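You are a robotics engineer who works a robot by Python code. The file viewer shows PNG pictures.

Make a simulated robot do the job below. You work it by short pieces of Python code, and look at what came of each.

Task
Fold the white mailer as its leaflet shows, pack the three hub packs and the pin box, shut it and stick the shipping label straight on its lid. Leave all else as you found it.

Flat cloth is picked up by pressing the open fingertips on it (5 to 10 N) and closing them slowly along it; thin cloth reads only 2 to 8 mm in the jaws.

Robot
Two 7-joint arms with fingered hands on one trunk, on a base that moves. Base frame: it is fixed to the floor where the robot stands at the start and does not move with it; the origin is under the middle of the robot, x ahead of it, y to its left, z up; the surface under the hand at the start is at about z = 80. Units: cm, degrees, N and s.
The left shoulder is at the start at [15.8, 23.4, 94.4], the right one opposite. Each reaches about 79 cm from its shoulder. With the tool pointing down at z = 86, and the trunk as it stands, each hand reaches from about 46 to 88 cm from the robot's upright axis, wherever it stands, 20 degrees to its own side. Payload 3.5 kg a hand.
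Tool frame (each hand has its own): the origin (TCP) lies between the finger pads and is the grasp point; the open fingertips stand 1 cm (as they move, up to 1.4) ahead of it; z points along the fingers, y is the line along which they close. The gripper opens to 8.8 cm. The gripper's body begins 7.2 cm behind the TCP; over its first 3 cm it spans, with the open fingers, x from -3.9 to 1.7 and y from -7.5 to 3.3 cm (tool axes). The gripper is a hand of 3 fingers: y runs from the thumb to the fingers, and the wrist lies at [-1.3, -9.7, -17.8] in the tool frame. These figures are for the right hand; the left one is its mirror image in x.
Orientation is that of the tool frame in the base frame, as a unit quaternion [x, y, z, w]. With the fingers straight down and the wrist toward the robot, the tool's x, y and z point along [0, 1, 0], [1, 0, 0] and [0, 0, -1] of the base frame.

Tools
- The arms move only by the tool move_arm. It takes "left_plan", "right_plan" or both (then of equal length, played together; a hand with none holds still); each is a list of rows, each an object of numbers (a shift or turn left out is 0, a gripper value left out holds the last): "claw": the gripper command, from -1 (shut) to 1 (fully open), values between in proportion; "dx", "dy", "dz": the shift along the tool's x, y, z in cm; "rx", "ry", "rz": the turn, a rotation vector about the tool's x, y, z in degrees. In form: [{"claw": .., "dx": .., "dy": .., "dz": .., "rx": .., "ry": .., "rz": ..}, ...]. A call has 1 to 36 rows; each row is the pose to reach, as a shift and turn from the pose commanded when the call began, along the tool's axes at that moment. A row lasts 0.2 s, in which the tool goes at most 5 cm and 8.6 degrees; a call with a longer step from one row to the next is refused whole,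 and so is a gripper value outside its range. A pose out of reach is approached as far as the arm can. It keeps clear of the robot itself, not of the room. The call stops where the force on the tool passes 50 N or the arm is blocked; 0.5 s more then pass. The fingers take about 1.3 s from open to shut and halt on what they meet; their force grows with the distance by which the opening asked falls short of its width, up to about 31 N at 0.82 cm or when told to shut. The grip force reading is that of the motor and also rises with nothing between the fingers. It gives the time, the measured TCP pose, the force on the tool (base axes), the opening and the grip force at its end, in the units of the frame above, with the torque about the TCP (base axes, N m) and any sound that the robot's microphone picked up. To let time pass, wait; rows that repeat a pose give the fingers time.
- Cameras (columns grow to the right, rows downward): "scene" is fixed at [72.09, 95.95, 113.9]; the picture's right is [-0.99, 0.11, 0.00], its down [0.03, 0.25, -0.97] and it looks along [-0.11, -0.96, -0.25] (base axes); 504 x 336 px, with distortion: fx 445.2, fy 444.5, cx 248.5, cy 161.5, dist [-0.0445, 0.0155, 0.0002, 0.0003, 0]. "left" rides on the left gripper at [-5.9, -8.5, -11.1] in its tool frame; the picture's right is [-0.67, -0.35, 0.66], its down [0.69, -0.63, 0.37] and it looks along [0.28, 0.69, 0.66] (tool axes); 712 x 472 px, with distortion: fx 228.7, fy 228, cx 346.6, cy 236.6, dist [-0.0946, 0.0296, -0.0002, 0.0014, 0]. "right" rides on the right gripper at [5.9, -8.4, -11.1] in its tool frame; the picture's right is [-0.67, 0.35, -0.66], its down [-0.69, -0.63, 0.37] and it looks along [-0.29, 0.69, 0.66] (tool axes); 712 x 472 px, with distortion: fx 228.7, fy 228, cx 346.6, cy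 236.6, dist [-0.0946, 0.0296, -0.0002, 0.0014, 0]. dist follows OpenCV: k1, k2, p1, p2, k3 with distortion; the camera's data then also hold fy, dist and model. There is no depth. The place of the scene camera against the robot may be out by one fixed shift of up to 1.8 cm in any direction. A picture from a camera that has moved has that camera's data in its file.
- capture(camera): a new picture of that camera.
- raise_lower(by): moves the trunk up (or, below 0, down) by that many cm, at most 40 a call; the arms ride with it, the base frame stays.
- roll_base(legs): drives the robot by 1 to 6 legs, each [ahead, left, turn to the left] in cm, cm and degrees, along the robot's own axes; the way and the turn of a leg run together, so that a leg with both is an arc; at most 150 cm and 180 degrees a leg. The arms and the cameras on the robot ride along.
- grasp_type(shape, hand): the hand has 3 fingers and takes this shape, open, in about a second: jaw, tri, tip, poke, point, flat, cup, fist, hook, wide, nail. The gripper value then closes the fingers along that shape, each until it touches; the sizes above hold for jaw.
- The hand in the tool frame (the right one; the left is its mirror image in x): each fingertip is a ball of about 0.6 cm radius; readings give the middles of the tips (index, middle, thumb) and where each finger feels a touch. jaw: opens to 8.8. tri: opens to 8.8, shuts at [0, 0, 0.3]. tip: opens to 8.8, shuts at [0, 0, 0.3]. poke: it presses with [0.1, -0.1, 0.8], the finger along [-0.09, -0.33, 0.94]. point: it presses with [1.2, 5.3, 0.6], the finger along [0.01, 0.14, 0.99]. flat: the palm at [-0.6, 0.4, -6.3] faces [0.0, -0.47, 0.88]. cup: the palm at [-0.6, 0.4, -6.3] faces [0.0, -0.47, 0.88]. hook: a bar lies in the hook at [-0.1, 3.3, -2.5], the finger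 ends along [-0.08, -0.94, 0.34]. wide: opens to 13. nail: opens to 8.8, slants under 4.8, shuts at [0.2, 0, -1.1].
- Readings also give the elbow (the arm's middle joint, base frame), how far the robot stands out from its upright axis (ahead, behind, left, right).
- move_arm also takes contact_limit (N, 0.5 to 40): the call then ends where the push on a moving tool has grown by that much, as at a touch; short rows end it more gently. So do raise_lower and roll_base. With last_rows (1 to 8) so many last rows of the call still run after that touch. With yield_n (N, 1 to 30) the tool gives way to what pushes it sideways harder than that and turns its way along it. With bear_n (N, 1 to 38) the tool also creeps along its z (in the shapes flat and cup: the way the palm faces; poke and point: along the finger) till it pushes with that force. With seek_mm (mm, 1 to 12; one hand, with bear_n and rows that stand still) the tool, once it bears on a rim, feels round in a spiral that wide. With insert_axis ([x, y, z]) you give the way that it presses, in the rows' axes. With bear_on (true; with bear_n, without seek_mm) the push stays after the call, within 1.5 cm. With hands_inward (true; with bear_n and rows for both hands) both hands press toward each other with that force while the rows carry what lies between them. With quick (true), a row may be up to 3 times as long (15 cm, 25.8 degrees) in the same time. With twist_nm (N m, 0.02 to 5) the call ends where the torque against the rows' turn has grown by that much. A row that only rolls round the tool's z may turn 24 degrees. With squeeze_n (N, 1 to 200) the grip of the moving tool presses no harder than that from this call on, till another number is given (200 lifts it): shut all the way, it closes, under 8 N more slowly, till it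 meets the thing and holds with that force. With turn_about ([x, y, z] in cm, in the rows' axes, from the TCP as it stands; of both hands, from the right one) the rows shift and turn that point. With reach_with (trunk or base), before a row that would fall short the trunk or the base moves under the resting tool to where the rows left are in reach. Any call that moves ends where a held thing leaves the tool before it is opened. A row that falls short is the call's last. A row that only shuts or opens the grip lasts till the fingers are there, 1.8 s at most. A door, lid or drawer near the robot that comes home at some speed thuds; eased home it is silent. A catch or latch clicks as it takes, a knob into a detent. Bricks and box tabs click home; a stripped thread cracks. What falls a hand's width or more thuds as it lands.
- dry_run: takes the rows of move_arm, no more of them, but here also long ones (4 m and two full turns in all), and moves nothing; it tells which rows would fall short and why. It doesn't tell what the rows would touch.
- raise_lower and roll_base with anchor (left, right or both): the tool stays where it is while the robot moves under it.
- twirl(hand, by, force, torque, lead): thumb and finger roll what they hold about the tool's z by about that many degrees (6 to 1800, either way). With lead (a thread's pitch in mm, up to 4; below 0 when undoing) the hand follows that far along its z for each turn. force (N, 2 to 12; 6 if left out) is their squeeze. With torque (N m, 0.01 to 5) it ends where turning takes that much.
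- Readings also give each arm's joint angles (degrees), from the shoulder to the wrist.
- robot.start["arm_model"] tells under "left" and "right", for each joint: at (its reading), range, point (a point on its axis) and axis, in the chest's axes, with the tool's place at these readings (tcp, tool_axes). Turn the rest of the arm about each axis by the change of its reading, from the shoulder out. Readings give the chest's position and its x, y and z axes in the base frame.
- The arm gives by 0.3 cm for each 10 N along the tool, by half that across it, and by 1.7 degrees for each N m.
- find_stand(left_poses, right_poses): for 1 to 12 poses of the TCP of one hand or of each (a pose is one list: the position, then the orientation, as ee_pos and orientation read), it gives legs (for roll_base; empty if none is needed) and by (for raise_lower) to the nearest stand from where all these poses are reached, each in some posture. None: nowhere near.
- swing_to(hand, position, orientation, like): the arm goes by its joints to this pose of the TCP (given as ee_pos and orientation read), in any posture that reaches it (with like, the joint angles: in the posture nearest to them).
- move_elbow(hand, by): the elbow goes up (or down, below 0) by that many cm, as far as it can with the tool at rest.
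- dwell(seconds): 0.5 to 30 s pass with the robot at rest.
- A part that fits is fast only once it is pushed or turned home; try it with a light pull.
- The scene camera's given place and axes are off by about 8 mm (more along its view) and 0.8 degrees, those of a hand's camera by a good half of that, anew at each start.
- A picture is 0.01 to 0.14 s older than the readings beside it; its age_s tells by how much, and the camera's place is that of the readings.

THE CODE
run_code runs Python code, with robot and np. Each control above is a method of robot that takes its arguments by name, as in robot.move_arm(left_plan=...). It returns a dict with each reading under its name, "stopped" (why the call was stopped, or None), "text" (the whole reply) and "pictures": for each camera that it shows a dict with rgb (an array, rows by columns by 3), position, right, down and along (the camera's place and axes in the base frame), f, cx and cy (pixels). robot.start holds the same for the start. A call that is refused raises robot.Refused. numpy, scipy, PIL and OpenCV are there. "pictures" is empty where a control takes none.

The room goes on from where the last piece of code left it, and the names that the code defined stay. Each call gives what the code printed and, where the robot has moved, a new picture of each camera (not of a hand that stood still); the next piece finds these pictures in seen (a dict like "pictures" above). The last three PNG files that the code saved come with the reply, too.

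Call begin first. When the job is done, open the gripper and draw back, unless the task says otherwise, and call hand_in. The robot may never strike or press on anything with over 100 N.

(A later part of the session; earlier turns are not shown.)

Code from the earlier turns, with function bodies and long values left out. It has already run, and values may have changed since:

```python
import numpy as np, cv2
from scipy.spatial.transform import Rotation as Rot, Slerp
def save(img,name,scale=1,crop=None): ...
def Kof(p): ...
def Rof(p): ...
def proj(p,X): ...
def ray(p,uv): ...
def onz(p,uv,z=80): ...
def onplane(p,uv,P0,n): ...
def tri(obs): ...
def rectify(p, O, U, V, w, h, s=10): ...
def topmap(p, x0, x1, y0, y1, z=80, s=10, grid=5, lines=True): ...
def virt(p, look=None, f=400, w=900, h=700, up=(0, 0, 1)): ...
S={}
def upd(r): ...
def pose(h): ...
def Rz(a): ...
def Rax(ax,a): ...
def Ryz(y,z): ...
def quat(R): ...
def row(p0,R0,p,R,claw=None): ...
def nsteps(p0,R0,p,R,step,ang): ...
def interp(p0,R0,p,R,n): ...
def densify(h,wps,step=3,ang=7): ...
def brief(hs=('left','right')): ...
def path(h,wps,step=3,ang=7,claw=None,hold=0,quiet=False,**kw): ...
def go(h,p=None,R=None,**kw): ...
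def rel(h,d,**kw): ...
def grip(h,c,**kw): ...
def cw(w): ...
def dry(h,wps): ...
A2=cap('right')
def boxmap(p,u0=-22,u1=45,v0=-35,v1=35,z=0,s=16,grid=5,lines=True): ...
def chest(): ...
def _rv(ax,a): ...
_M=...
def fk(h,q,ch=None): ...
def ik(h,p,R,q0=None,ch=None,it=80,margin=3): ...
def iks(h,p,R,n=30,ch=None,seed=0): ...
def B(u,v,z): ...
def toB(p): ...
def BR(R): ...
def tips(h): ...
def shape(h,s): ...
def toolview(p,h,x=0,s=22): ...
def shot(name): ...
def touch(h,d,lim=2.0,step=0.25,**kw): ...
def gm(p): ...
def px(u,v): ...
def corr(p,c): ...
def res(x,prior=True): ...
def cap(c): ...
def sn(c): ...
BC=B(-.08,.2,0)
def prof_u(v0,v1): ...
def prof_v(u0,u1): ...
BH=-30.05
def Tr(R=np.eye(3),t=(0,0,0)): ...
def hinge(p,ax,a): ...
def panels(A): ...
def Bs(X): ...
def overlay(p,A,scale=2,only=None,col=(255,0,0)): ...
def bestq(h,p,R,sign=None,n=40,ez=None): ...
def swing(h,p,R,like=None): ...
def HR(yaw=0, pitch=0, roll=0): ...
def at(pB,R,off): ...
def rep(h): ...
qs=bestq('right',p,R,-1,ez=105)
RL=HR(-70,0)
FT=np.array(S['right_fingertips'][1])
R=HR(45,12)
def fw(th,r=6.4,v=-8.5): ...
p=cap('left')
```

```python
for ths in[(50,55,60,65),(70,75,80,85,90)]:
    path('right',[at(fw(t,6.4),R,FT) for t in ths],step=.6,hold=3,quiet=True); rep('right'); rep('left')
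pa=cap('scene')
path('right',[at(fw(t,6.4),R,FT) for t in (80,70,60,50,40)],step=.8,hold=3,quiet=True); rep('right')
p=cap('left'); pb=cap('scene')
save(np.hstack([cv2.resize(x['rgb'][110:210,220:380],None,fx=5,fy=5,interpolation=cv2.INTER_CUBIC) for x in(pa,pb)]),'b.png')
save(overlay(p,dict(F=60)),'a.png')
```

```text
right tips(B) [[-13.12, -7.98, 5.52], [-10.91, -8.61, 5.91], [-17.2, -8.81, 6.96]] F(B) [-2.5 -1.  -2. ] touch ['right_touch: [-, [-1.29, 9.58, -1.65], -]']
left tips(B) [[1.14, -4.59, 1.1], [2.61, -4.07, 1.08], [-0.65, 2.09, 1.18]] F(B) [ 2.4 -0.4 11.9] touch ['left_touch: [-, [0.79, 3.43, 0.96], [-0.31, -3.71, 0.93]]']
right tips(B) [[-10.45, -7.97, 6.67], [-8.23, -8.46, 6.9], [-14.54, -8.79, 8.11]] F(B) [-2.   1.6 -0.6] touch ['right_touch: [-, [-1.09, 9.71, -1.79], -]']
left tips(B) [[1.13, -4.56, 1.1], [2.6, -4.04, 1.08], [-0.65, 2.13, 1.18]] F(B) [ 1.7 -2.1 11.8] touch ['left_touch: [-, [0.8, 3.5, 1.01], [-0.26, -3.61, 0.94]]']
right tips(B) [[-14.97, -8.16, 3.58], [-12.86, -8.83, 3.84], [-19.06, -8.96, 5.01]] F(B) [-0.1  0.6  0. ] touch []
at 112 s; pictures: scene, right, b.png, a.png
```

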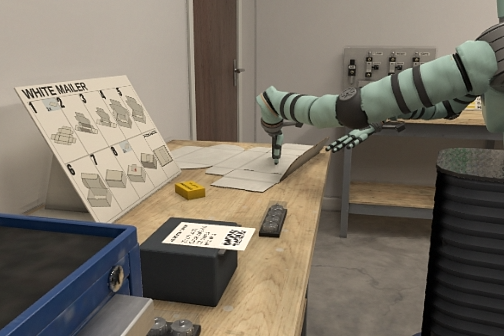

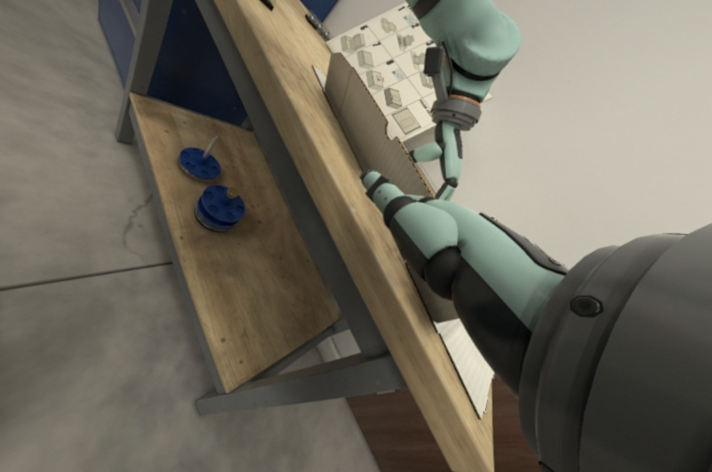

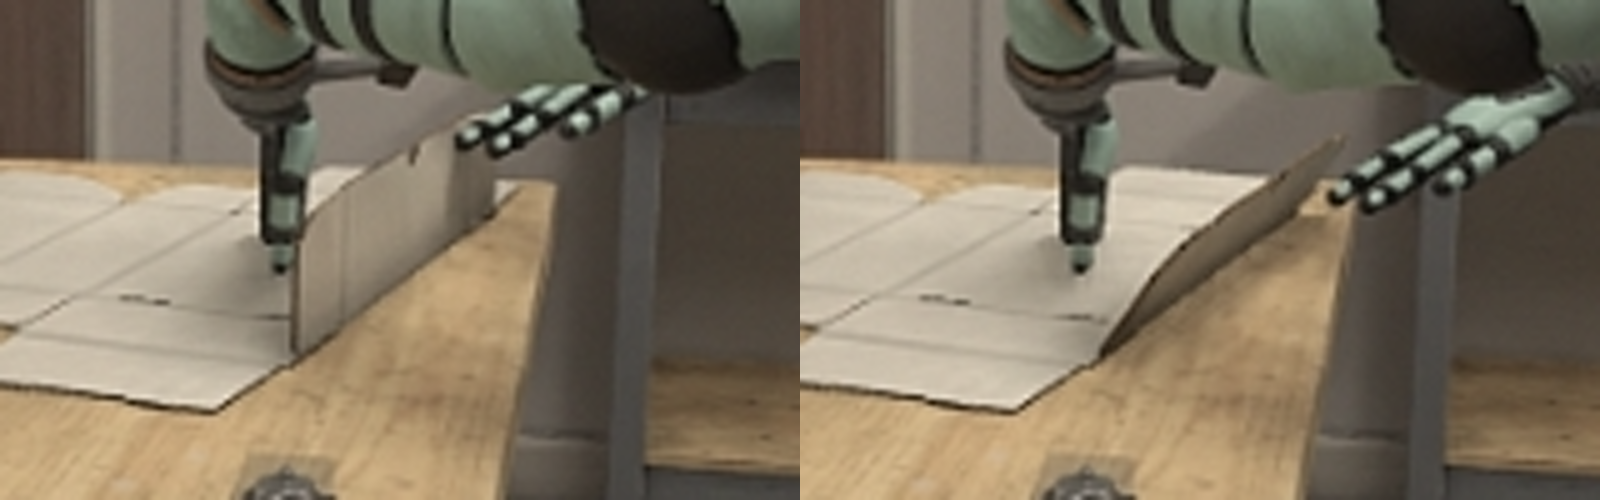

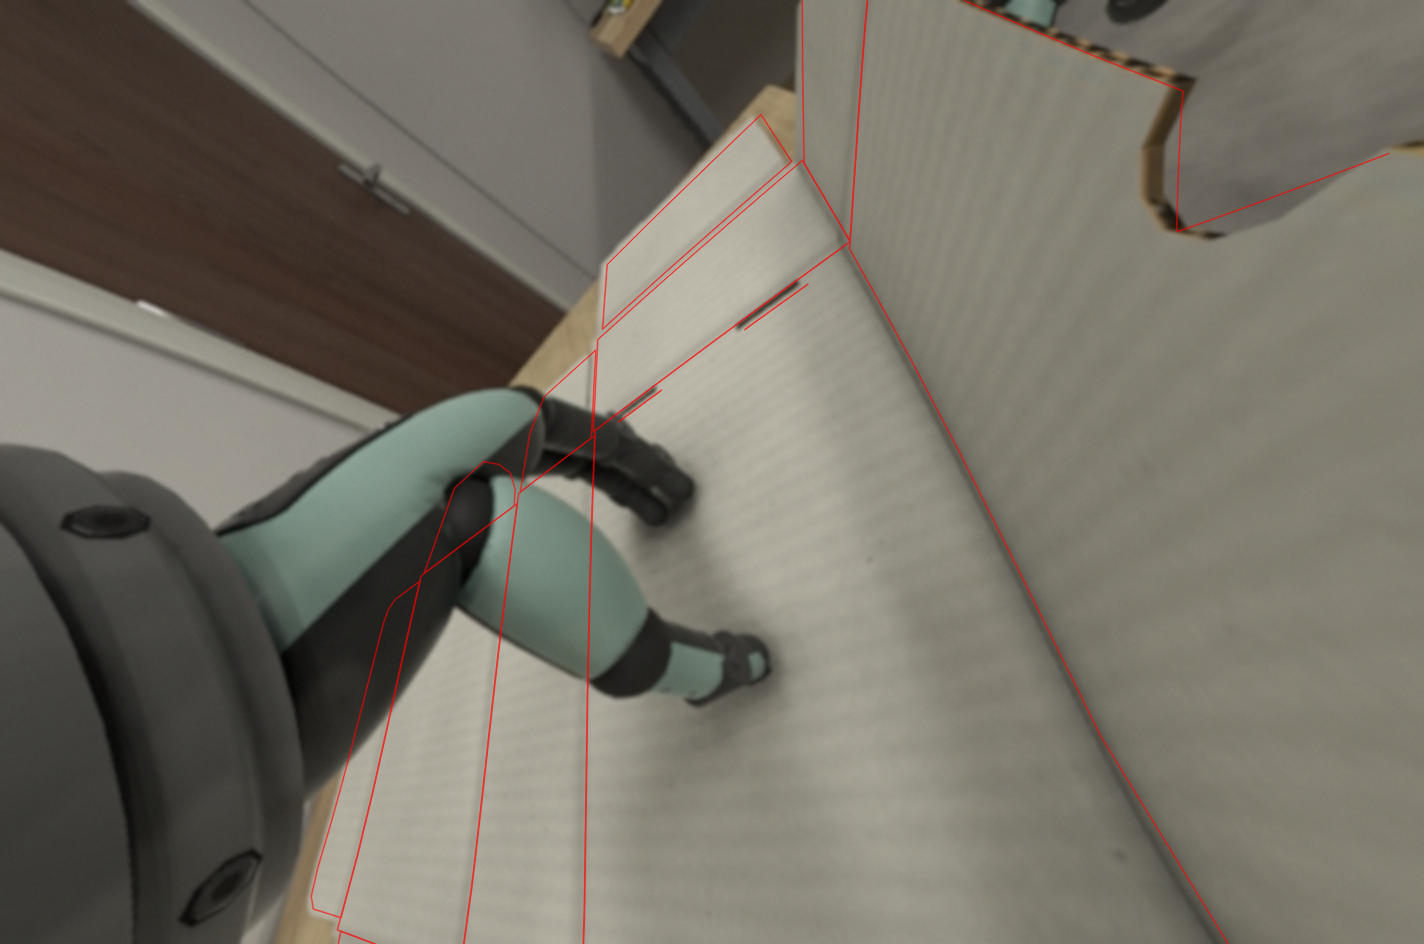

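```python
path('right',[at(fw(t,6.0),R,FT) for t in (55,70,85,95,105,115,122)],step=.7,hold=4,quiet=True); rep('right'); rep('left')
pa=cap('left')
path('right',[at(fw(t,6.0),R,FT) for t in (110,100,90,80,65)],step=.8,hold=3,quiet=True); rep('right')
p=cap('left')
save(overlay(pa,dict(F=122),1.5),'a.png');save(overlay(p,dict(F=90),1.5),'b.png')
```

```text
right tips(B) [[-7.17, -7.81, 5.6], [-5.16, -8.38, 5.52], [-11.41, -8.56, 7.04]] F(B) [-2.5  0.7  3.4] touch ['right_touch: [-, [-1.29, 9.2, -1.34], -]']
left tips(B) [[1.12, -4.54, 1.1], [2.59, -4.02, 1.08], [-0.66, 2.14, 1.18]] F(B) [ 2.4 -1.9 11.2] touch ['left_touch: [-, [0.83, 3.62, 0.98], [-0.29, -3.65, 0.82]]']
right tips(B) [[-12.78, -7.9, 5.33], [-10.69, -8.44, 5.3], [-16.92, -8.7, 6.64]] F(B) [ 0.   0.7 -0.2] touch []
at 119 s; pictures: scene, right, a.png, b.png
```

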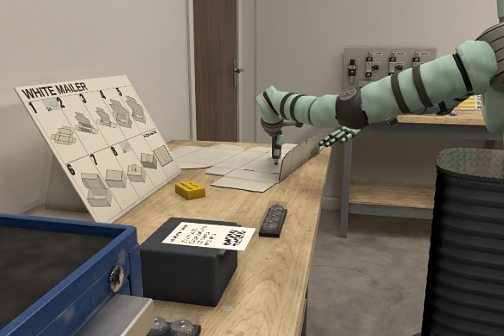

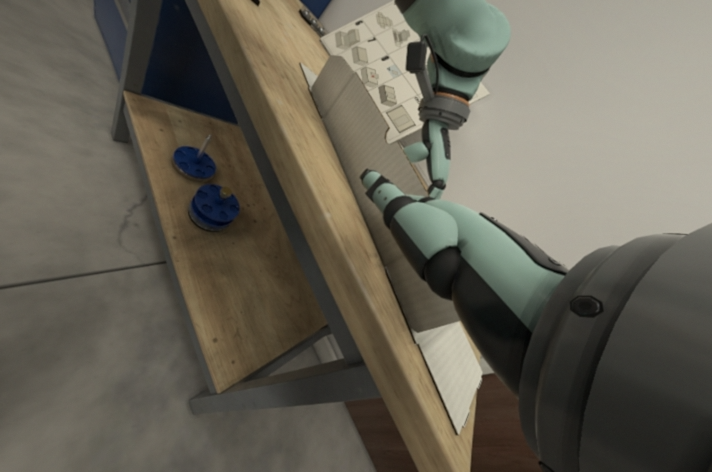

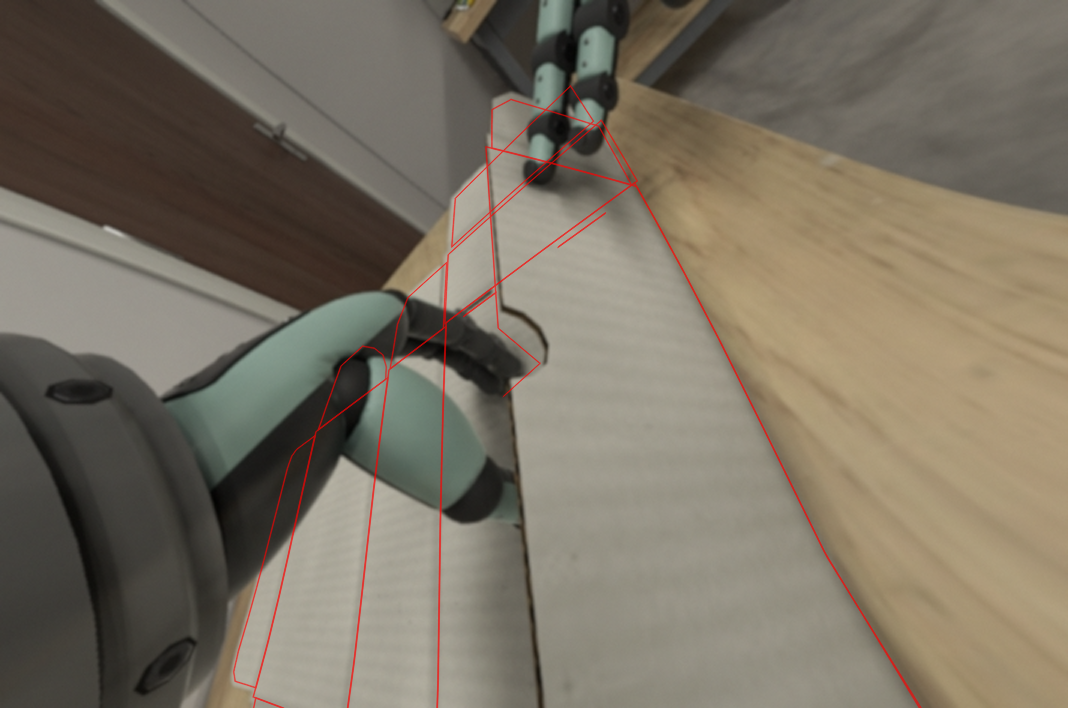

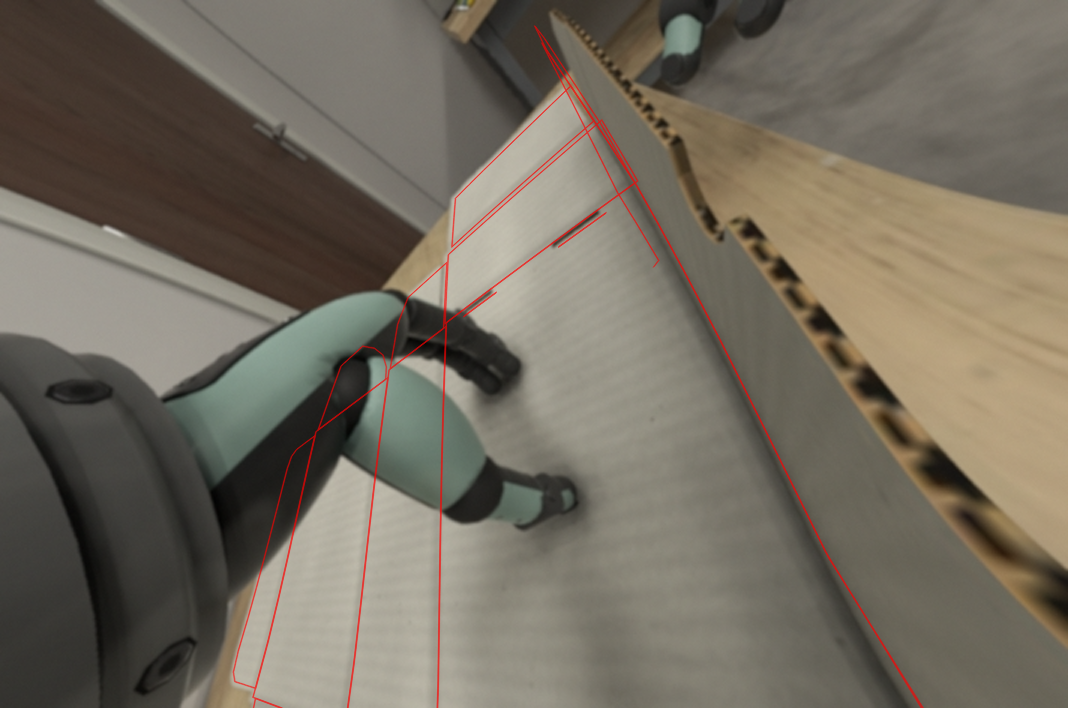

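```python
def onv(p,uv,v): return toB(onplane(p,uv,B(0,v,0),Rz(BH)[:,1]))
def onu(p,uv,u): return toB(onplane(p,uv,B(u,0,0),Rz(BH)[:,0]))
def onzB(p,uv,z): return toB(onz(p,uv,BC[2]+z))
def fitang(p,uvs,A,key,pan,i0,i1,rng):
    # angle 'key' so that pixels uvs lie on edge i0-i1 of panel pan
    best=[]
    for a in np.arange(*rng,.25):
        P=panels({**A,key:a})[pan]; L=proj(p,Bs(np.linspace(P[i0],P[i1],200)))
        d=np.nanmin(np.linalg.norm(L[None]-np.array(uvs)[:,None],axis=2),axis=1); best.append((np.sqrt((d**2).mean()),a))
    return min(best)
print(fitang(p,np.array([(560,12),(620,80),(672,140)])/1.5,{},'F','F',5,6,(60,110)), fitang(p,np.array([(740,222),(900,430),(1050,590)])/1.5,{},'F','F',2,3,(60,110)))
print(fitang(pa,np.array([(512,400),(535,650)])/1.5,{},'F','F',2,3,(100,140)))
r=upd(robot.dwell(seconds=10))
p2=cap('left'); save(overlay(p2,dict(F=85),1.5),'b.png')
```

```text
(np.float64(3.667824977690456), np.float64(81.5)) (np.float64(2.853057800721496), np.float64(81.0))
(np.float64(0.6091343501980317), np.float64(117.5))
at 129 s; pictures: scene, b.png
```

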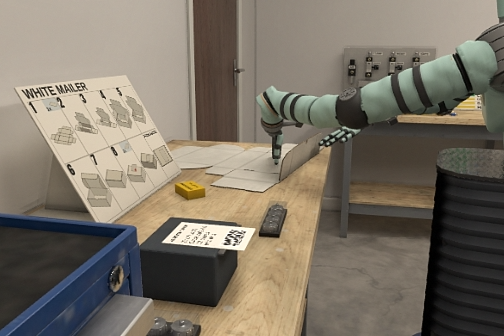

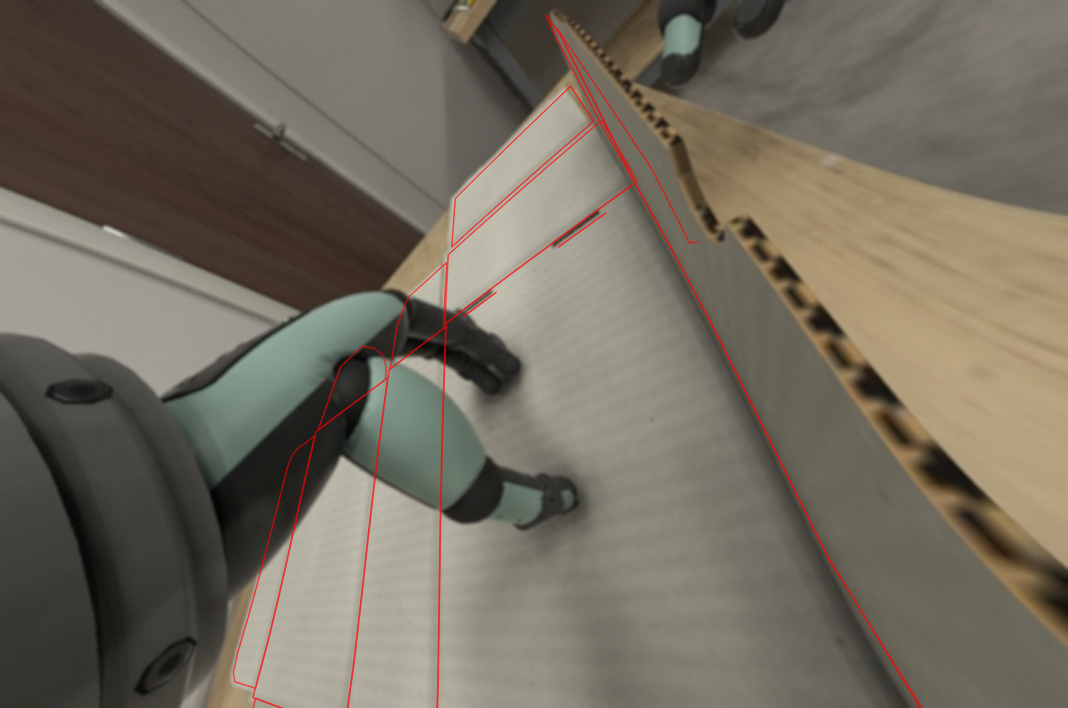

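```python
path('right',[at(fw(t,6.0),R,FT) for t in (80,95,105,115,122,127,131)],step=.7,hold=4,quiet=True); rep('right'); rep('left')
pa=cap('left')
path('right',[at(fw(t,6.0),R,FT) for t in (120,110,100,90,80,65)],step=.8,hold=3,quiet=True); rep('right')
p=cap('left')
save(overlay(pa,dict(F=127),1.5),'a.png');save(overlay(p,dict(F=89),1.5),'b.png')
```

```text
right tips(B) [[-6.29, -8.1, 5.26], [-4.06, -8.44, 5.6], [-10.49, -8.88, 6.62]] F(B) [-2.5  0.6  2.4] touch ['right_touch: [-, [-1.18, 9.46, -1.65], -]']
left tips(B) [[1.11, -4.55, 1.1], [2.58, -4.03, 1.08], [-0.67, 2.14, 1.18]] F(B) [ 1.7 -1.4 11.4] touch ['left_touch: [-, [0.77, 3.58, 1.02], [-0.32, -3.69, 0.91]]']
right tips(B) [[-12.47, -7.99, 5.04], [-10.55, -8.51, 4.97], [-16.8, -8.72, 6.32]] F(B) [-0.1  0.2  0. ] touch []
at 137 s; pictures: scene, a.png, b.png
```

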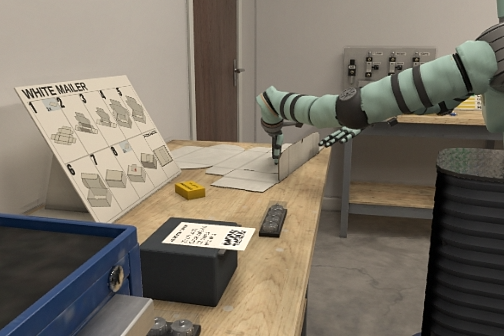

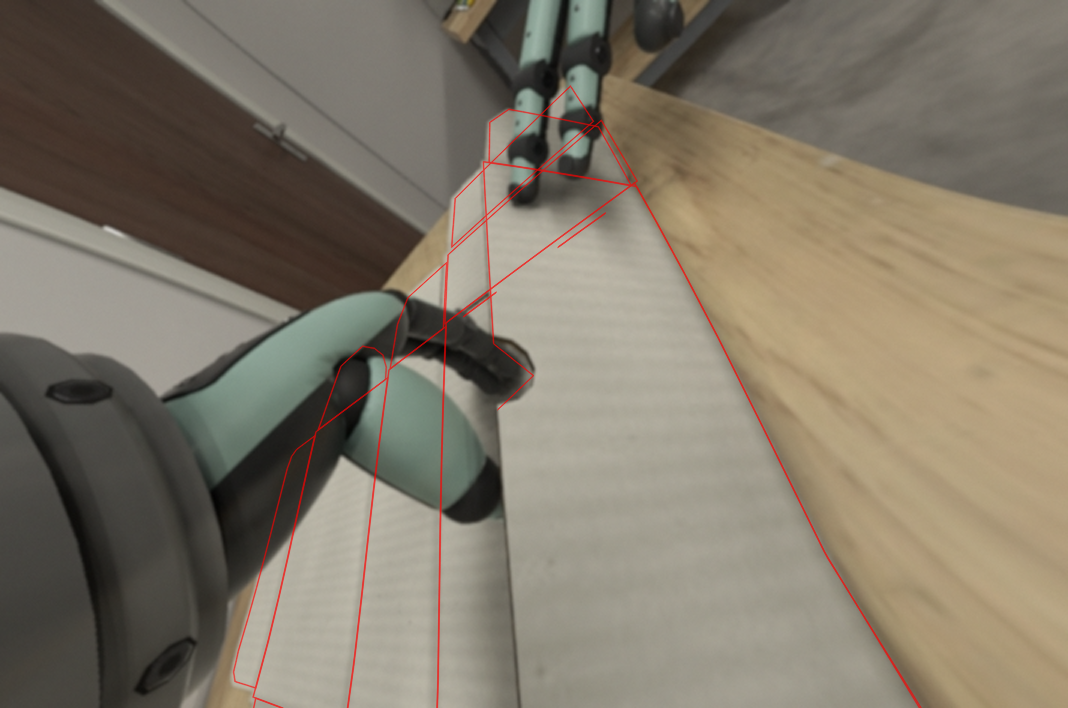

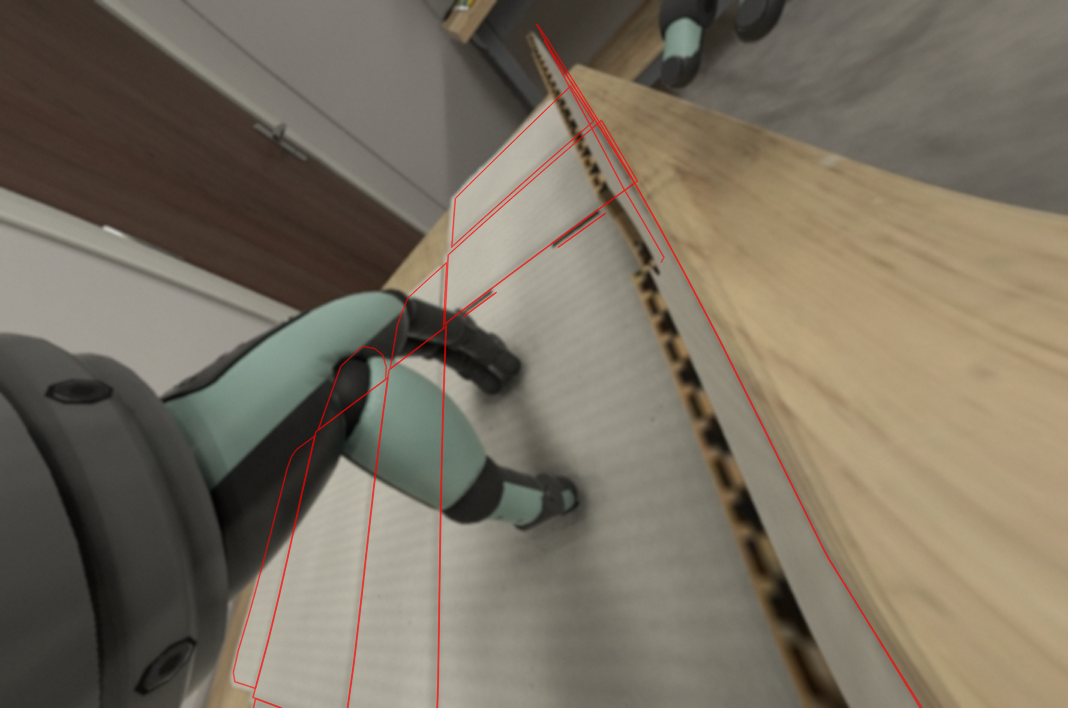

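```python
print(fitang(p,np.array([(645,272),(720,450),(820,690)])/1.5,{},'F','F',2,3,(60,110)),fitang(p,np.array([(560,100),(600,190)])/1.5,{},'F','F',5,6,(60,110)))
print(onv(p,np.array([645,272])/1.5,1))
path('right',[at((-14,-14,12),R,FT),(B(-8,-24,14),HR(45,0))],step=3)
q=cap('right'); save(overlay(q,dict(F=91),2),'a.png')
print(S['trunk travel left (down, up)'])
```

```text
(np.float64(1.6148372100539097), np.float64(91.0)) (np.float64(0.2944318565594609), np.float64(91.75))
[-7.47973539  1.          7.91632039]
right p [ 33.28 -46.59  94.4 ] y [ 0.97  0.26 -0.  ] z [-0.  0. -1.] F [0.1, 0.6, 0.1] w 0.0 ff 0.1 q [59, 70, -38, 102, 106, -74, 17] stop None
[-19.9, 25.6]
at 139 s; pictures: scene, right, a.png
```

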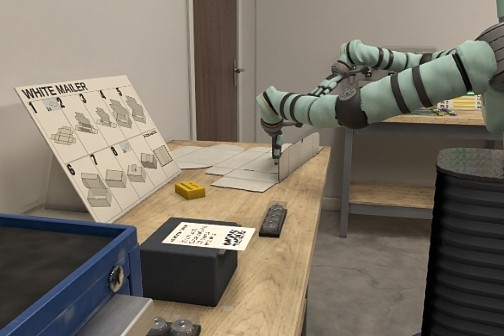

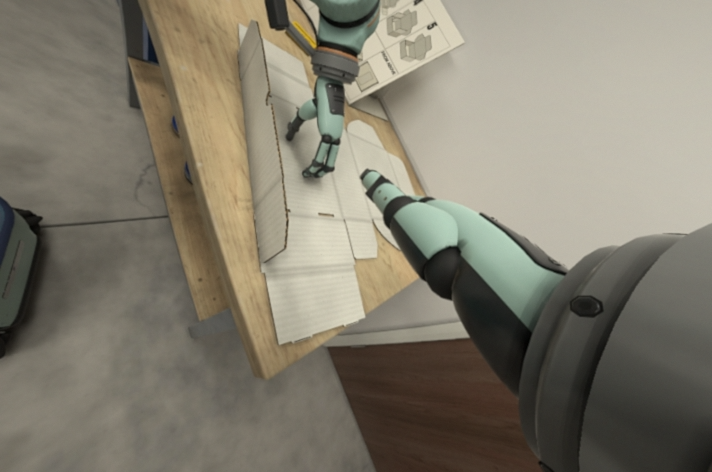

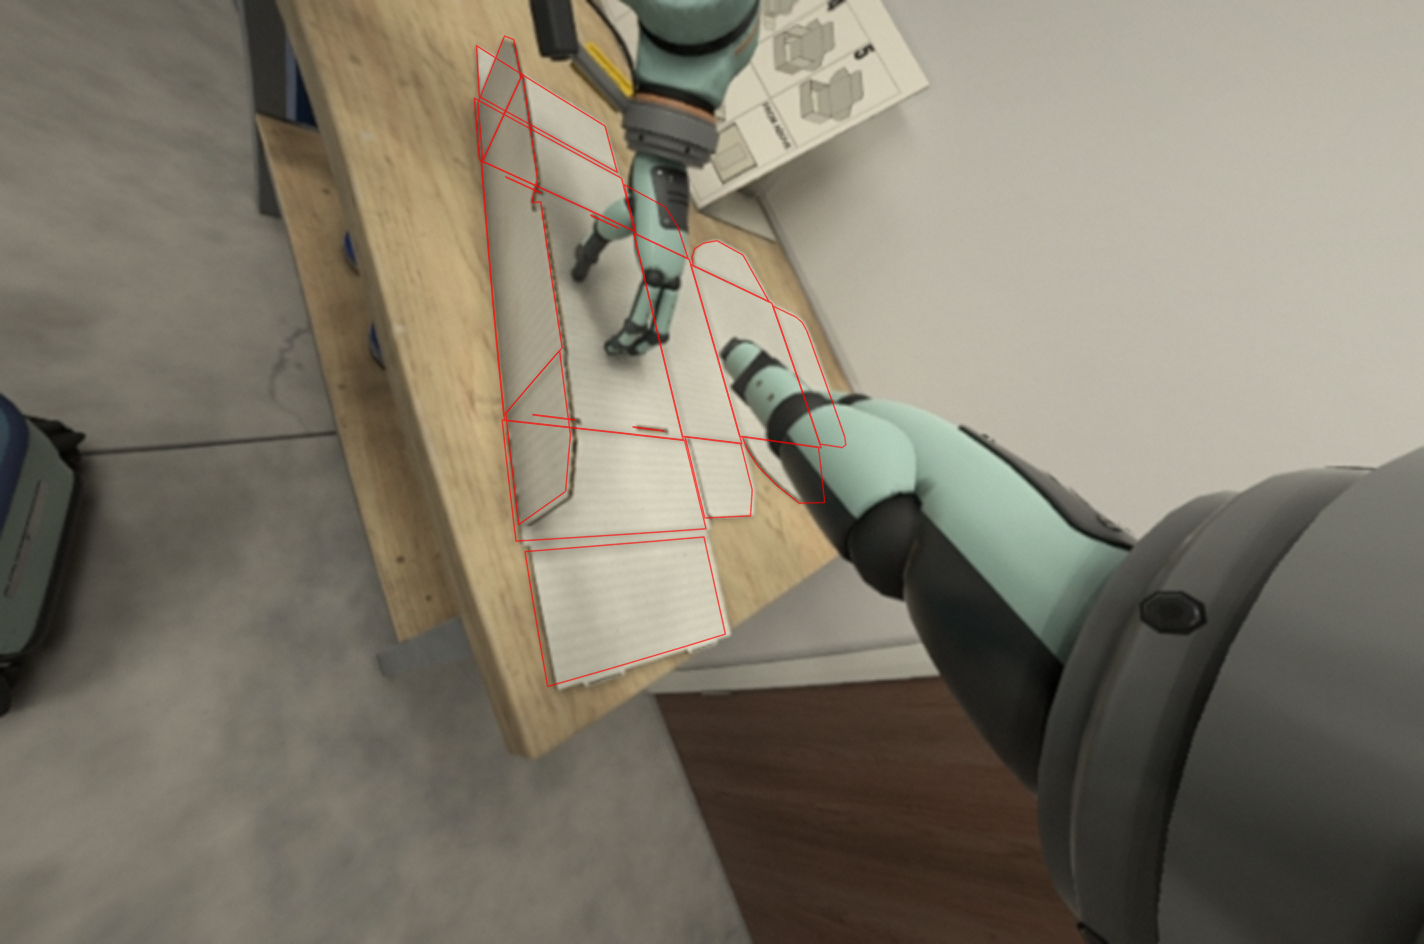

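```python
def chestfor(u,v,head=0,lift=15):
    f=lift/15; bow=24.8+(10.0-24.8)*f
    Rr=Rz(BH+head); o=B(u,v,0); o[2]=0
    return o+Rr@np.array([10.23+(2.66-10.23)*f,0,94.73+(112.13-94.73)*f]),Rr@Rax([0,1,0],bow)
print(toB(np.r_[S['robot x, y, heading'][:2],80]))
def lidpose(th,r,v,inpl,roll,tipoff,lidb=0):
    # tip behind the lid: wall angle th, distance r from the base crease
    t=np.radians(th);t2=np.radians(th+lidb)
    P=np.array([7.6,v,.12])+min(r,7.73)*np.array([np.cos(t),0,np.sin(t)])+max(r-7.73,0)*np.array([np.cos(t2),0,np.sin(t2)])+.75*np.array([np.sin(t2),0,-np.cos(t2)])
    a=np.radians(roll); e=np.array([np.cos(a),0,np.sin(a)]); n=np.array([np.sin(a),0,-np.cos(a)])
    z=e*np.cos(np.radians(inpl))+np.array([0,1,0])*np.sin(np.radians(inpl))
    R=BR(Ryz(n,z)); return at(P,R,tipoff)
JT=np.array([-.86,2.6,.28])
def simpath(h,wps,q,ch):
    out=[]
    for p,R in wps:
        q,e=ik(h,p,R,q,ch); out.append((q.round().astype(int).tolist(),round(e,1),toB(fk(h,q,ch)[2][3]).round().tolist()))
    return out
for lift in(15,8):
  ch=chestfor(-51.5,0,0,lift)
  wps=[lidpose(*a,JT) for a in[(-5,16,-15.5,60,0),(20,15.5,-12.5,60,20),(45,15,-12,75,45),(70,13,-11.5,90,65),(90,10,-11,95,80),(127,10,-11,105,90)]]
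  for sg in(1,-1):
    qs=bestq('right',*wps[0],sg) if 0 else [q for q in iks('right',*wps[0],n=30,ch=ch) if np.sign(q[5])==sg]
    if not qs: print('none',lift,sg); continue
    q=min(qs,key=lambda q:abs(fk('right',q,ch)[2][3][2]-102))
    print(lift,sg); [print('  ',o) for o in simpath('right',wps,q,ch)]
```

```text
[-63.23194856  -0.59703998   0.        ]
none 15 1
none 15 -1
8 1
   ([95, 48, -105, 49, -15, 45, -99], 0.0, [-12.0, -35.0, 22.0])
   ([93, 59, -92, 74, -10, 17, -106], 0.0, [-14.0, -40.0, 24.0])
   ([83, 66, -74, 85, -20, 18, -131], 0.0, [-17.0, -44.0, 22.0])
   ([78, 74, -68, 100, -27, 13, -145], 0.0, [-21.0, -47.0, 22.0])
   ([61, 74, -55, 111, -31, 5, -159], 0.0, [-24.0, -49.0, 18.0])
   ([59, 82, -60, 125, -34, -9, -163], 0.0, [-26.0, -51.0, 21.0])
8 -1
   ([103, 6, 127, 49, -16, -96, 100], 0.0, [-10.0, -18.0, 20.0])
   ([114, -4, 132, 74, -1, -101, 79], 0.0, [-12.0, -12.0, 24.0])
   ([120, -5, 135, 84, 12, -119, 58], 0.0, [-12.0, -10.0, 27.0])
   ([126, -9, 137, 100, 21, -137, 40], 0.0, [-14.0, -8.0, 29.0])
   ([126, -11, 144, 110, 34, -149, 25], 0.0, [-14.0, -7.0, 28.0])
   ([128, -19, 144, 125, 48, -161, 21], 1.2, [-17.0, -3.0, 27.0])
at 139 s; pictures: none, as the robot has not moved
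```

```python
def rob(P,st): 
    return ((np.asarray(P)-[st[0],st[1],0])@Rz(st[2])).round(1)
print('wheel',rob(onz(A2,(103,403),3),[3.48,-1.94,-29.9]))
print('chassis',rob(onz(A2,(80,400),28),[3.48,-1.94,-29.9]), rob(onz(A2,(20,372),28),[3.48,-1.94,-29.9]))
print('chassis q',rob(onz(q if isinstance(q,dict) else sn('right'),(42,220),3),[-2.53,1.48,-29.9]))
pq=sn('right')
print('leg foot',toB(onz(pq,(190,335),0)),'shelf',[toB(onz(pq,(199,320),z)).round(1) for z in(20,25,30)])
print('table',onzB(pq,(266,378),0),onzB(pq,(150,10),0))
FT=np.array([-.88,8.55,-1.2]); TH=np.array([4.05,4.2,-3.75])
def thpose(th,r,v,yaw,pit,lidb=0,dv=0):
    t=np.radians(th);t2=np.radians(th+lidb)
    P=np.array([7.6,v+dv,.12])+min(r,7.73)*np.array([np.cos(t),0,np.sin(t)])+max(r-7.73,0)*np.array([np.cos(t2),0,np.sin(t2)])+.8*np.array([np.sin(t2),0,-np.cos(t2)])
    return at(P,HR(yaw,pit),TH)
for lift in(12,8):
  ch=chestfor(-47,-19,0,lift)
  wps=[at((22,-14-11.5,-1.8),HR(70,35),FT)]+[thpose(*a,dv=-14) for a in[(20,10.5,-9,80,35),(45,10.5,-9,88,33),(70,10.5,-9,90,30),(90,10,-9,90,25),(127,10,-9,90,20)]]
  qs=[q for q in iks('right',*wps[0],n=30,ch=ch) if np.sign(q[5])==-1]
  if not qs: print('none',lift); continue
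  q=min(qs,key=lambda q:abs(fk('right',q,ch)[2][3][2]-100)+abs(q[2]+40)*.1)
  print(lift); [print('  ',o) for o in simpath('right',wps,q,ch)]
```

```text
wheel [ 22.3 -18.1   3. ]
chassis [ 24.7 -12.9  28. ] [25.7  0.6 28. ]
chassis q [21.9 19.1  3. ]
leg foot [ -3.88164036 -24.03843918 -80.        ] shelf [array([ -3.9, -20.4, -60. ]), array([ -4.8, -20.7, -55. ]), array([ -5.6, -21. , -50. ])]
table [ -8.40442483 -30.97768611   0.        ] [-18.86158099  17.18741321   0.        ]
12
   ([65, 28, -46, 27, 161, -69, -86], 0.0, [-12.0, -49.0, 13.0])
   ([79, 16, -45, 5, 161, -85, -82], 2.2, [-9.0, -41.0, 18.0])
   ([84, 17, -45, 5, 161, -96, -75], 1.1, [-8.0, -41.0, 21.0])
   ([87, 18, -44, 5, 161, -104, -68], 1.9, [-8.0, -41.0, 22.0])
   ([88, 18, -45, 5, 161, -110, -62], 4.7, [-8.0, -41.0, 23.0])
   ([86, 16, -46, 5, 161, -119, -56], 8.9, [-8.0, -40.0, 22.0])
8
   ([79, 49, -86, 57, -160, -49, -101], 0.0, [-10.0, -57.0, 15.0])
   ([89, 36, -90, 38, -159, -66, -88], 0.0, [-6.0, -49.0, 17.0])
   ([94, 39, -92, 43, -160, -72, -82], 0.0, [-6.0, -50.0, 20.0])
   ([100, 49, -99, 63, -161, -62, -84], 0.0, [-7.0, -54.0, 25.0])
   ([109, 55, -108, 78, -161, -52, -87], 0.0, [-8.0, -56.0, 29.0])
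   ([117, 60, -119, 97, -161, -38, -95], 0.0, [-10.0, -57.0, 33.0])
at 139 s; pictures: none, as the robot has not moved
```

```python
def track(h,wps,q,ch,n=4):
    qs=[];em=0;p0,R0=wps[0]
    for p,R in wps:
        for pp,RR in interp(p0,R0,p,R,n):
            q,e=ik(h,pp,RR,q,ch,it=25,margin=6); em=max(em,e)
        qs.append(q);p0,R0=p,R
    return np.array(qs),em
def search(h,wps,ch=None,n=24,top=2,zmin=88,show=True):
    rg=_M[h]['rg'];out=[]
    for q in iks(h,*wps[0],n=n,ch=ch):
        Q,e=track(h,wps,q,ch)
        if e>.3: continue
        x=(Q-rg.mean(1))/(rg[:,1]-rg[:,0])*2
        ez=min(fk(h,qq,ch)[2][3][2] for qq in Q)
        if ez<zmin: continue
        out.append(((x**6).sum(1).max()+(np.abs(Q[:,5]).min()<25)*1.+abs(Q[:,2].mean()+55)/100,Q))
    out.sort(key=lambda t:t[0]); res=[]
    for sg in(1,-1):
        o=[t for t in out if np.sign(t[1][0,5])==sg][:1]
        for c,Q in o:
            res.append((c,Q))
            if show: print('  cost %.2f'%c,Q[0].round().astype(int).tolist(),Q[len(Q)//2].round().astype(int).tolist(),Q[-1].round().astype(int).tolist(),'elbow',toB(fk(h,Q[0],ch)[2][3]).round(),toB(fk(h,Q[-1],ch)[2][3]).round())
    return sorted(res,key=lambda t:t[0])
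import time;t0=time.time()
for st_ in[(-47,-19,0,8),(-47,-19,0,3),(-45,-24,13,8),(-46,-12,13,8)]:
    ch=chestfor(*st_);print(st_)
    wps=[at((22,-14-11.5,-1.8),HR(65,35),FT)]+[thpose(*a,dv=-14) for a in[(20,10.5,-9,75,35),(45,10.5,-9,82,33),(70,10.5,-9,85,30),(90,10,-9,85,25),(127,10,-9,85,15)]]
    search('right',wps,ch)
print(time.time()-t0)
```

```text
(-47, -19, 0, 8)
  cost 0.22 [62, 47, -54, 65, -44, 41, 79] [82, 50, -63, 70, -52, 59, 87] [89, 66, -76, 102, -65, 44, 118] elbow [-13. -58.  10.] [-12. -62.  24.]
  cost 0.85 [62, 46, -53, 65, 156, -42, -79] [79, 49, -58, 70, 155, -61, -58] [86, 65, -72, 102, 135, -46, -37] elbow [-13. -58.  10.] [-12. -62.  23.]
(-47, -19, 0, 3)
  cost 1.05 [90, 64, -91, 83, 12, 30, 53] [117, 61, -107, 82, -4, 49, 69] [137, 69, -124, 109, -11, 31, 88] elbow [ -9. -62.  15.] [-11. -59.  32.]
  cost 0.99 [72, 61, -62, 83, 161, -31, -77] [89, 59, -61, 82, 156, -56, -51] [99, 73, -74, 110, 138, -47, -30] elbow [-12. -62.   9.] [-11. -64.  21.]
(-45, -24, 13, 8)
  cost 1.90 [60, 70, -72, 88, 14, 22, 46] [96, 73, -97, 93, -5, 36, 69] [121, 79, -124, 119, -15, 16, 94] elbow [ -7. -64.  16.] [ -5. -61.  35.]
  cost 1.97 [47, 64, -49, 88, 161, -23, -88] [71, 70, -60, 93, 155, -41, -61] [88, 83, -82, 119, 126, -28, -31] elbow [ -9. -65.  11.] [ -6. -65.  27.]
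(-46, -12, 13, 8)
  cost 0.19 [45, 75, -54, 77, -12, 44, 55] [69, 83, -66, 86, -29, 57, 72] [74, 99, -73, 115, -43, 42, 95] elbow [-12. -56.  15.] [-14. -58.  29.]
  cost 1.05 [31, 62, -22, 76, 155, -51, -76] [48, 72, -30, 85, 157, -67, -57] [40, 92, -32, 113, 145, -51, -47] elbow [-15. -55.   9.] [-15. -59.  24.]
6.158271551132202
at 139 s; pictures: none, as the robot has not moved
```

```python
def where():
    x,y,h=S['robot x, y, heading']; return np.r_[toB([x,y,80])[:2],h-BH].round(2)
def drive(u,v,head=0,**kw):
    w=where(); d=Rz(-w[2])@np.array([u-w[0],v-w[1],0]); legs=[]
    if np.hypot(*d[:2])>.3: legs.append([float(d[0]),float(d[1]),0])
    if abs(head-w[2])>.7: legs.append([0,0,float(head-w[2])])
    r=upd(robot.roll_base(legs=legs,**kw)); print('base',where(),r['stopped']); return r
def trunk(lift):
    cur=-S['trunk travel left (down, up)'][0]-5
    r=upd(robot.raise_lower(by=float(lift-cur))); print('trunk',S['trunk travel left (down, up)'],r['stopped']); return r
path('left',[(pose('left')[0]+[0,0,3],None),(B(-1,4,14),None),(B(-12,18,22),None)],step=2.5)
go('right',B(-14,-26,24),HR(45,0))
drive(-58,-19); drive(-47.5,-19); trunk(8)
brief()
p=cap('left'); save(overlay(p,dict(F=91),2),'a.png')
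```

```text
left p [ 52.59 -30.8   82.07] y [-0.17 -0.98  0.  ] z [-0.01  0.   -1.  ] F [-0.3, -0.1, -0.4] w 5.85 ff 0.1 q [74, 16, -39, 46, 94, -75, -21] stop stopped in row 3 (left hand): the held thing left the tool; the commanded pose is now the measured one
right p [ 27.48 -45.34 103.96] y [ 0.97  0.25 -0.  ] z [-0. -0. -1.] F [0.2, -0.4, -0.6] w 0.0 ff 0.1 q [64, 84, -33, 113, 121, -80, 24] stop None
base [-58.18 -19.37   0.25] None
base [-47.69 -19.08   0.25] None
trunk [-17.6, 27.9] the force on the tool passed its limit at 57 N (the readings are from after the stop); the commanded pose is now the measured one
left p [ 57.17 -54.82  81.14] y [-0.17 -0.99 -0.02] z [-0.    0.02 -1.  ] F [-0.6, 0.4, 11.7] w 6.08 ff 0.1 q [75, 15, -34, 50, 90, -81, -15] stop the force on the tool passed its limit at 57 N (the readings are from after the stop); the commanded pose is now the measured one
right p [ 32.69 -69.03 100.79] y [ 0.97  0.26 -0.01] z [-0.01  0.   -1.  ] F [-0.4, 0.0, 0.3] w 0.0 ff 0.0 q [65, 86, -34, 114, 121, -79, 24] stop the force on the tool passed its limit at 57 N (the readings are from after the stop); the commanded pose is now the measured one
at 146 s; hardest force stop 57 N; pictures: scene, right, left, a.png
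```

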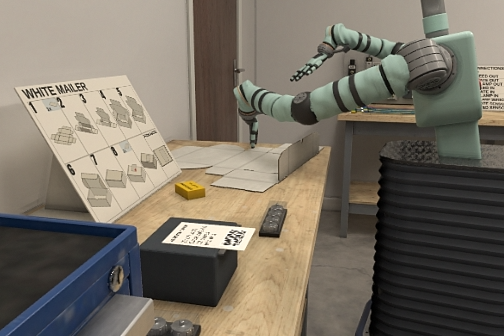

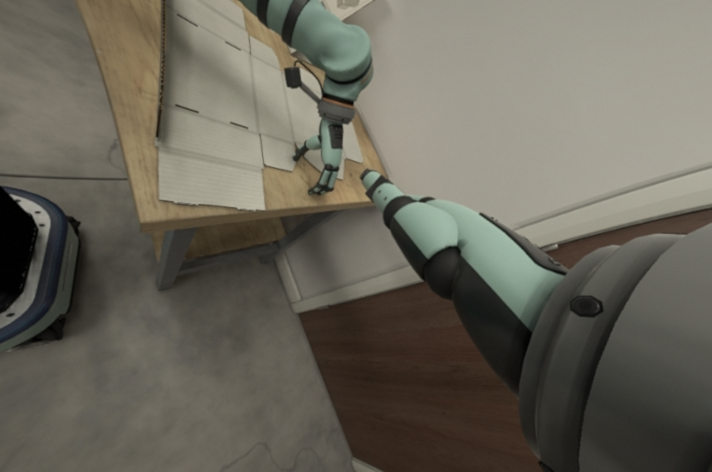

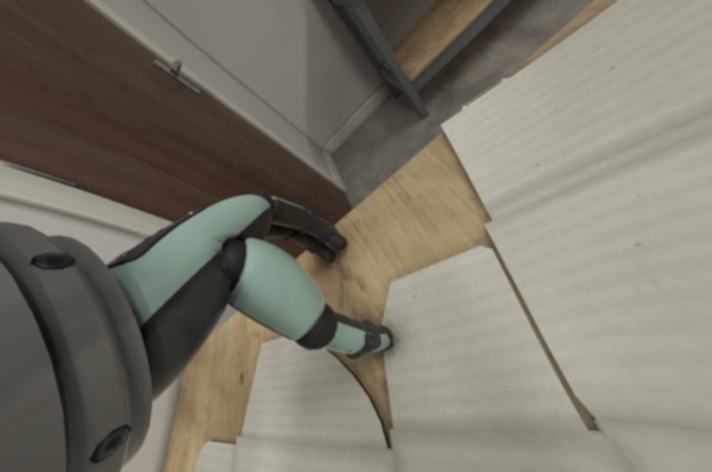

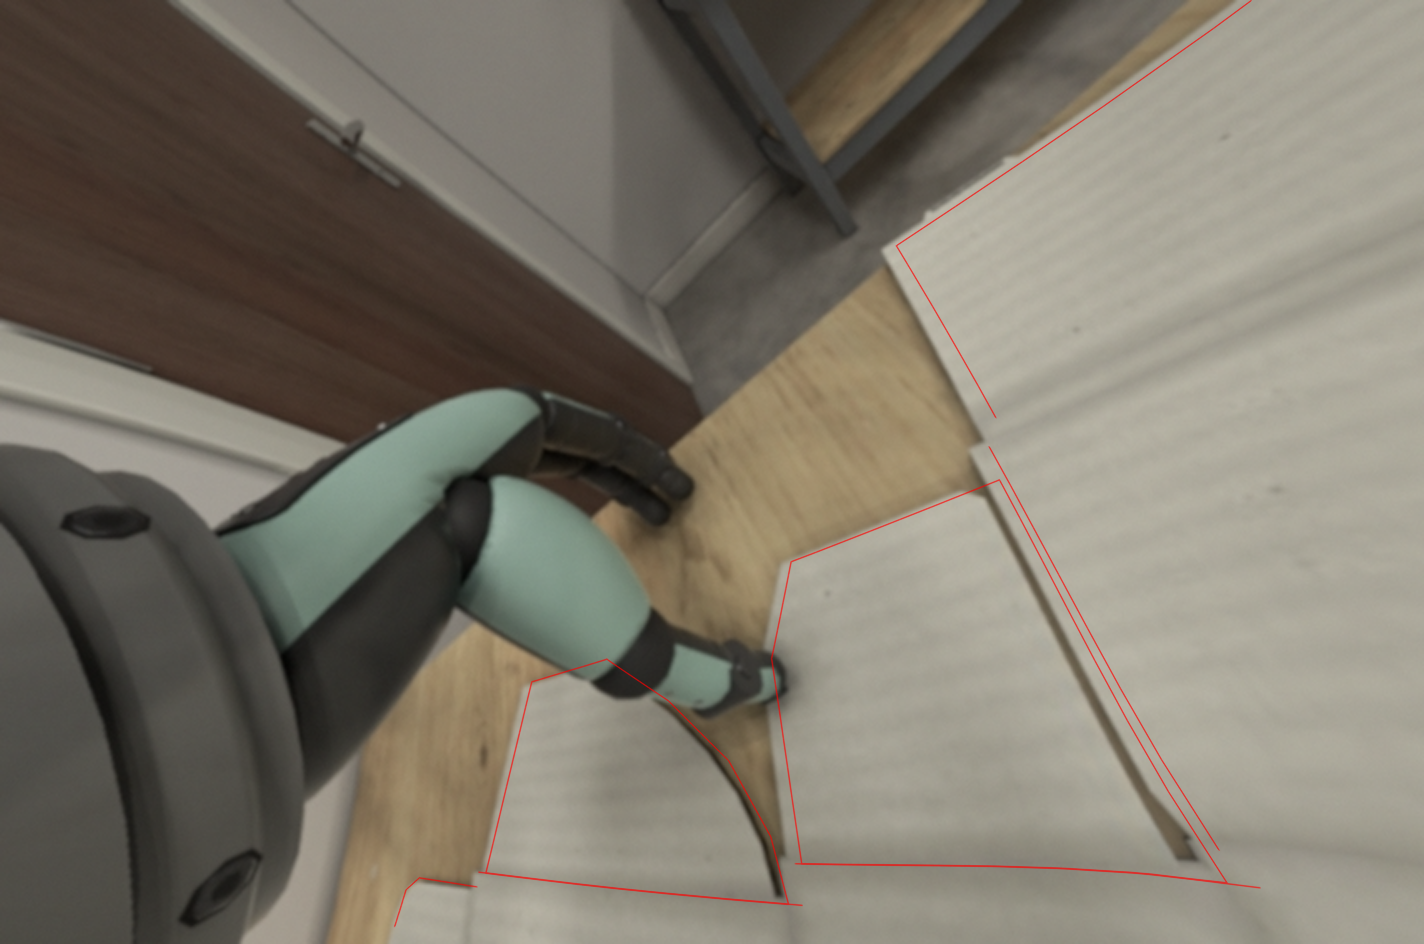

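```python
class Halt(Exception): pass
def path(h,wps,step=3,ang=7,claw=None,hold=0,quiet=False,empty=True,check=.8,**kw):
    ps=densify(h,wps,step,ang); ps+= [ps[-1]]*hold
    r=None;i=0;retry=0
    while i<len(ps):
        p0,R0=pose(h); ch=ps[i:i+36]
        r=upd(robot.move_arm(**{h+'_plan':[row(p0,R0,p,R,claw) for p,R in ch]},**kw))
        st=r['stopped']
        if st:
            if 'held thing left' in st and empty and retry<3:
                retry+=1; p0,R0=pose(h)
                d=[np.linalg.norm(p-p0)+20*Rot.from_matrix(R0.T@R).magnitude() for p,R in ch]; i+=int(np.argmin(d)); continue
            if 'changed by as much as was asked' in st and kw.get('contact_limit') and not check: break
            brief(h); raise Halt(st)
        i+=36
        if check:
            p0,R0=pose(h); e=np.linalg.norm(p0-ch[-1][0]); a=np.degrees(Rot.from_matrix(R0.T@ch[-1][1]).magnitude())
            if e>check or a>4*max(1,check): brief(h); print(r['text'].split('\n')[-3:]); raise Halt('fell short %.1f cm %.1f deg'%(e,a))
    if not quiet: brief(h)
    return r
def touch(h,d,lim=2.0,step=0.25,**kw):
    p0,R0=pose(h); return path(h,[(p0+np.asarray(d,float),R0)],step=step,contact_limit=lim,check=0,**kw)
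def drive(u,v,head=0,**kw):
    w=where(); d=Rz(-w[2])@np.array([u-w[0],v-w[1],0]); legs=[]
    if np.hypot(*d[:2])>.3: legs.append([float(d[0]),float(d[1]),0])
    if abs(head-w[2])>.7: legs.append([0,0,float(head-w[2])])
    if not legs: return
    r=upd(robot.roll_base(legs=legs,**kw)); print('base',where(),r['stopped'])
    if r['stopped']: raise Halt(r['stopped'])
    return r
def trunk(lift,**kw):
    cur=-S['trunk travel left (down, up)'][0]-5
    r=upd(robot.raise_lower(by=float(lift-cur),**kw)); print('trunk',S['trunk travel left (down, up)'],r['stopped'])
    if r['stopped']: raise Halt(r['stopped'])
    return r
rel('left',[0,0,4],step=1.5)
go('left',B(6,-6,18),HR(-70))
trunk(8)
brief()
p=cap('left'); save(overlay(p,dict(F=91),2),'a.png')
```

```text
left p [ 57.07 -54.7   84.69] y [-0.17 -0.99 -0.02] z [-0.    0.02 -1.  ] F [-0.4, 0.6, -0.1] w 5.92 ff 0.1 q [76, 18, -33, 55, 92, -86, -10] stop None
left p [ 54.54 -37.8   97.83] y [-0.18 -0.98  0.  ] z [-0. -0. -1.] F [-0.3, 0.1, -0.3] w 5.92 ff 0.2 q [68, 49, -27, 100, 119, -103, 16] stop None
trunk [-13.0, 32.5] None
left p [ 54.79 -37.65  93.5 ] y [-0.18 -0.98 -0.  ] z [ 0.  0. -1.] F [0.0, 0.7, 0.1] w 5.92 ff 0.0 q [80, 63, -41, 105, 123, -86, 12] stop None
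right p [ 32.55 -68.85  96.38] y [ 0.97  0.26 -0.01] z [-0.01 -0.   -1.  ] F [0.2, -0.6, 0.1] w 0.0 ff 0.1 q [66, 92, -31, 118, 124, -77, 25] stop None
at 150 s; pictures: scene, right, left, a.png
```

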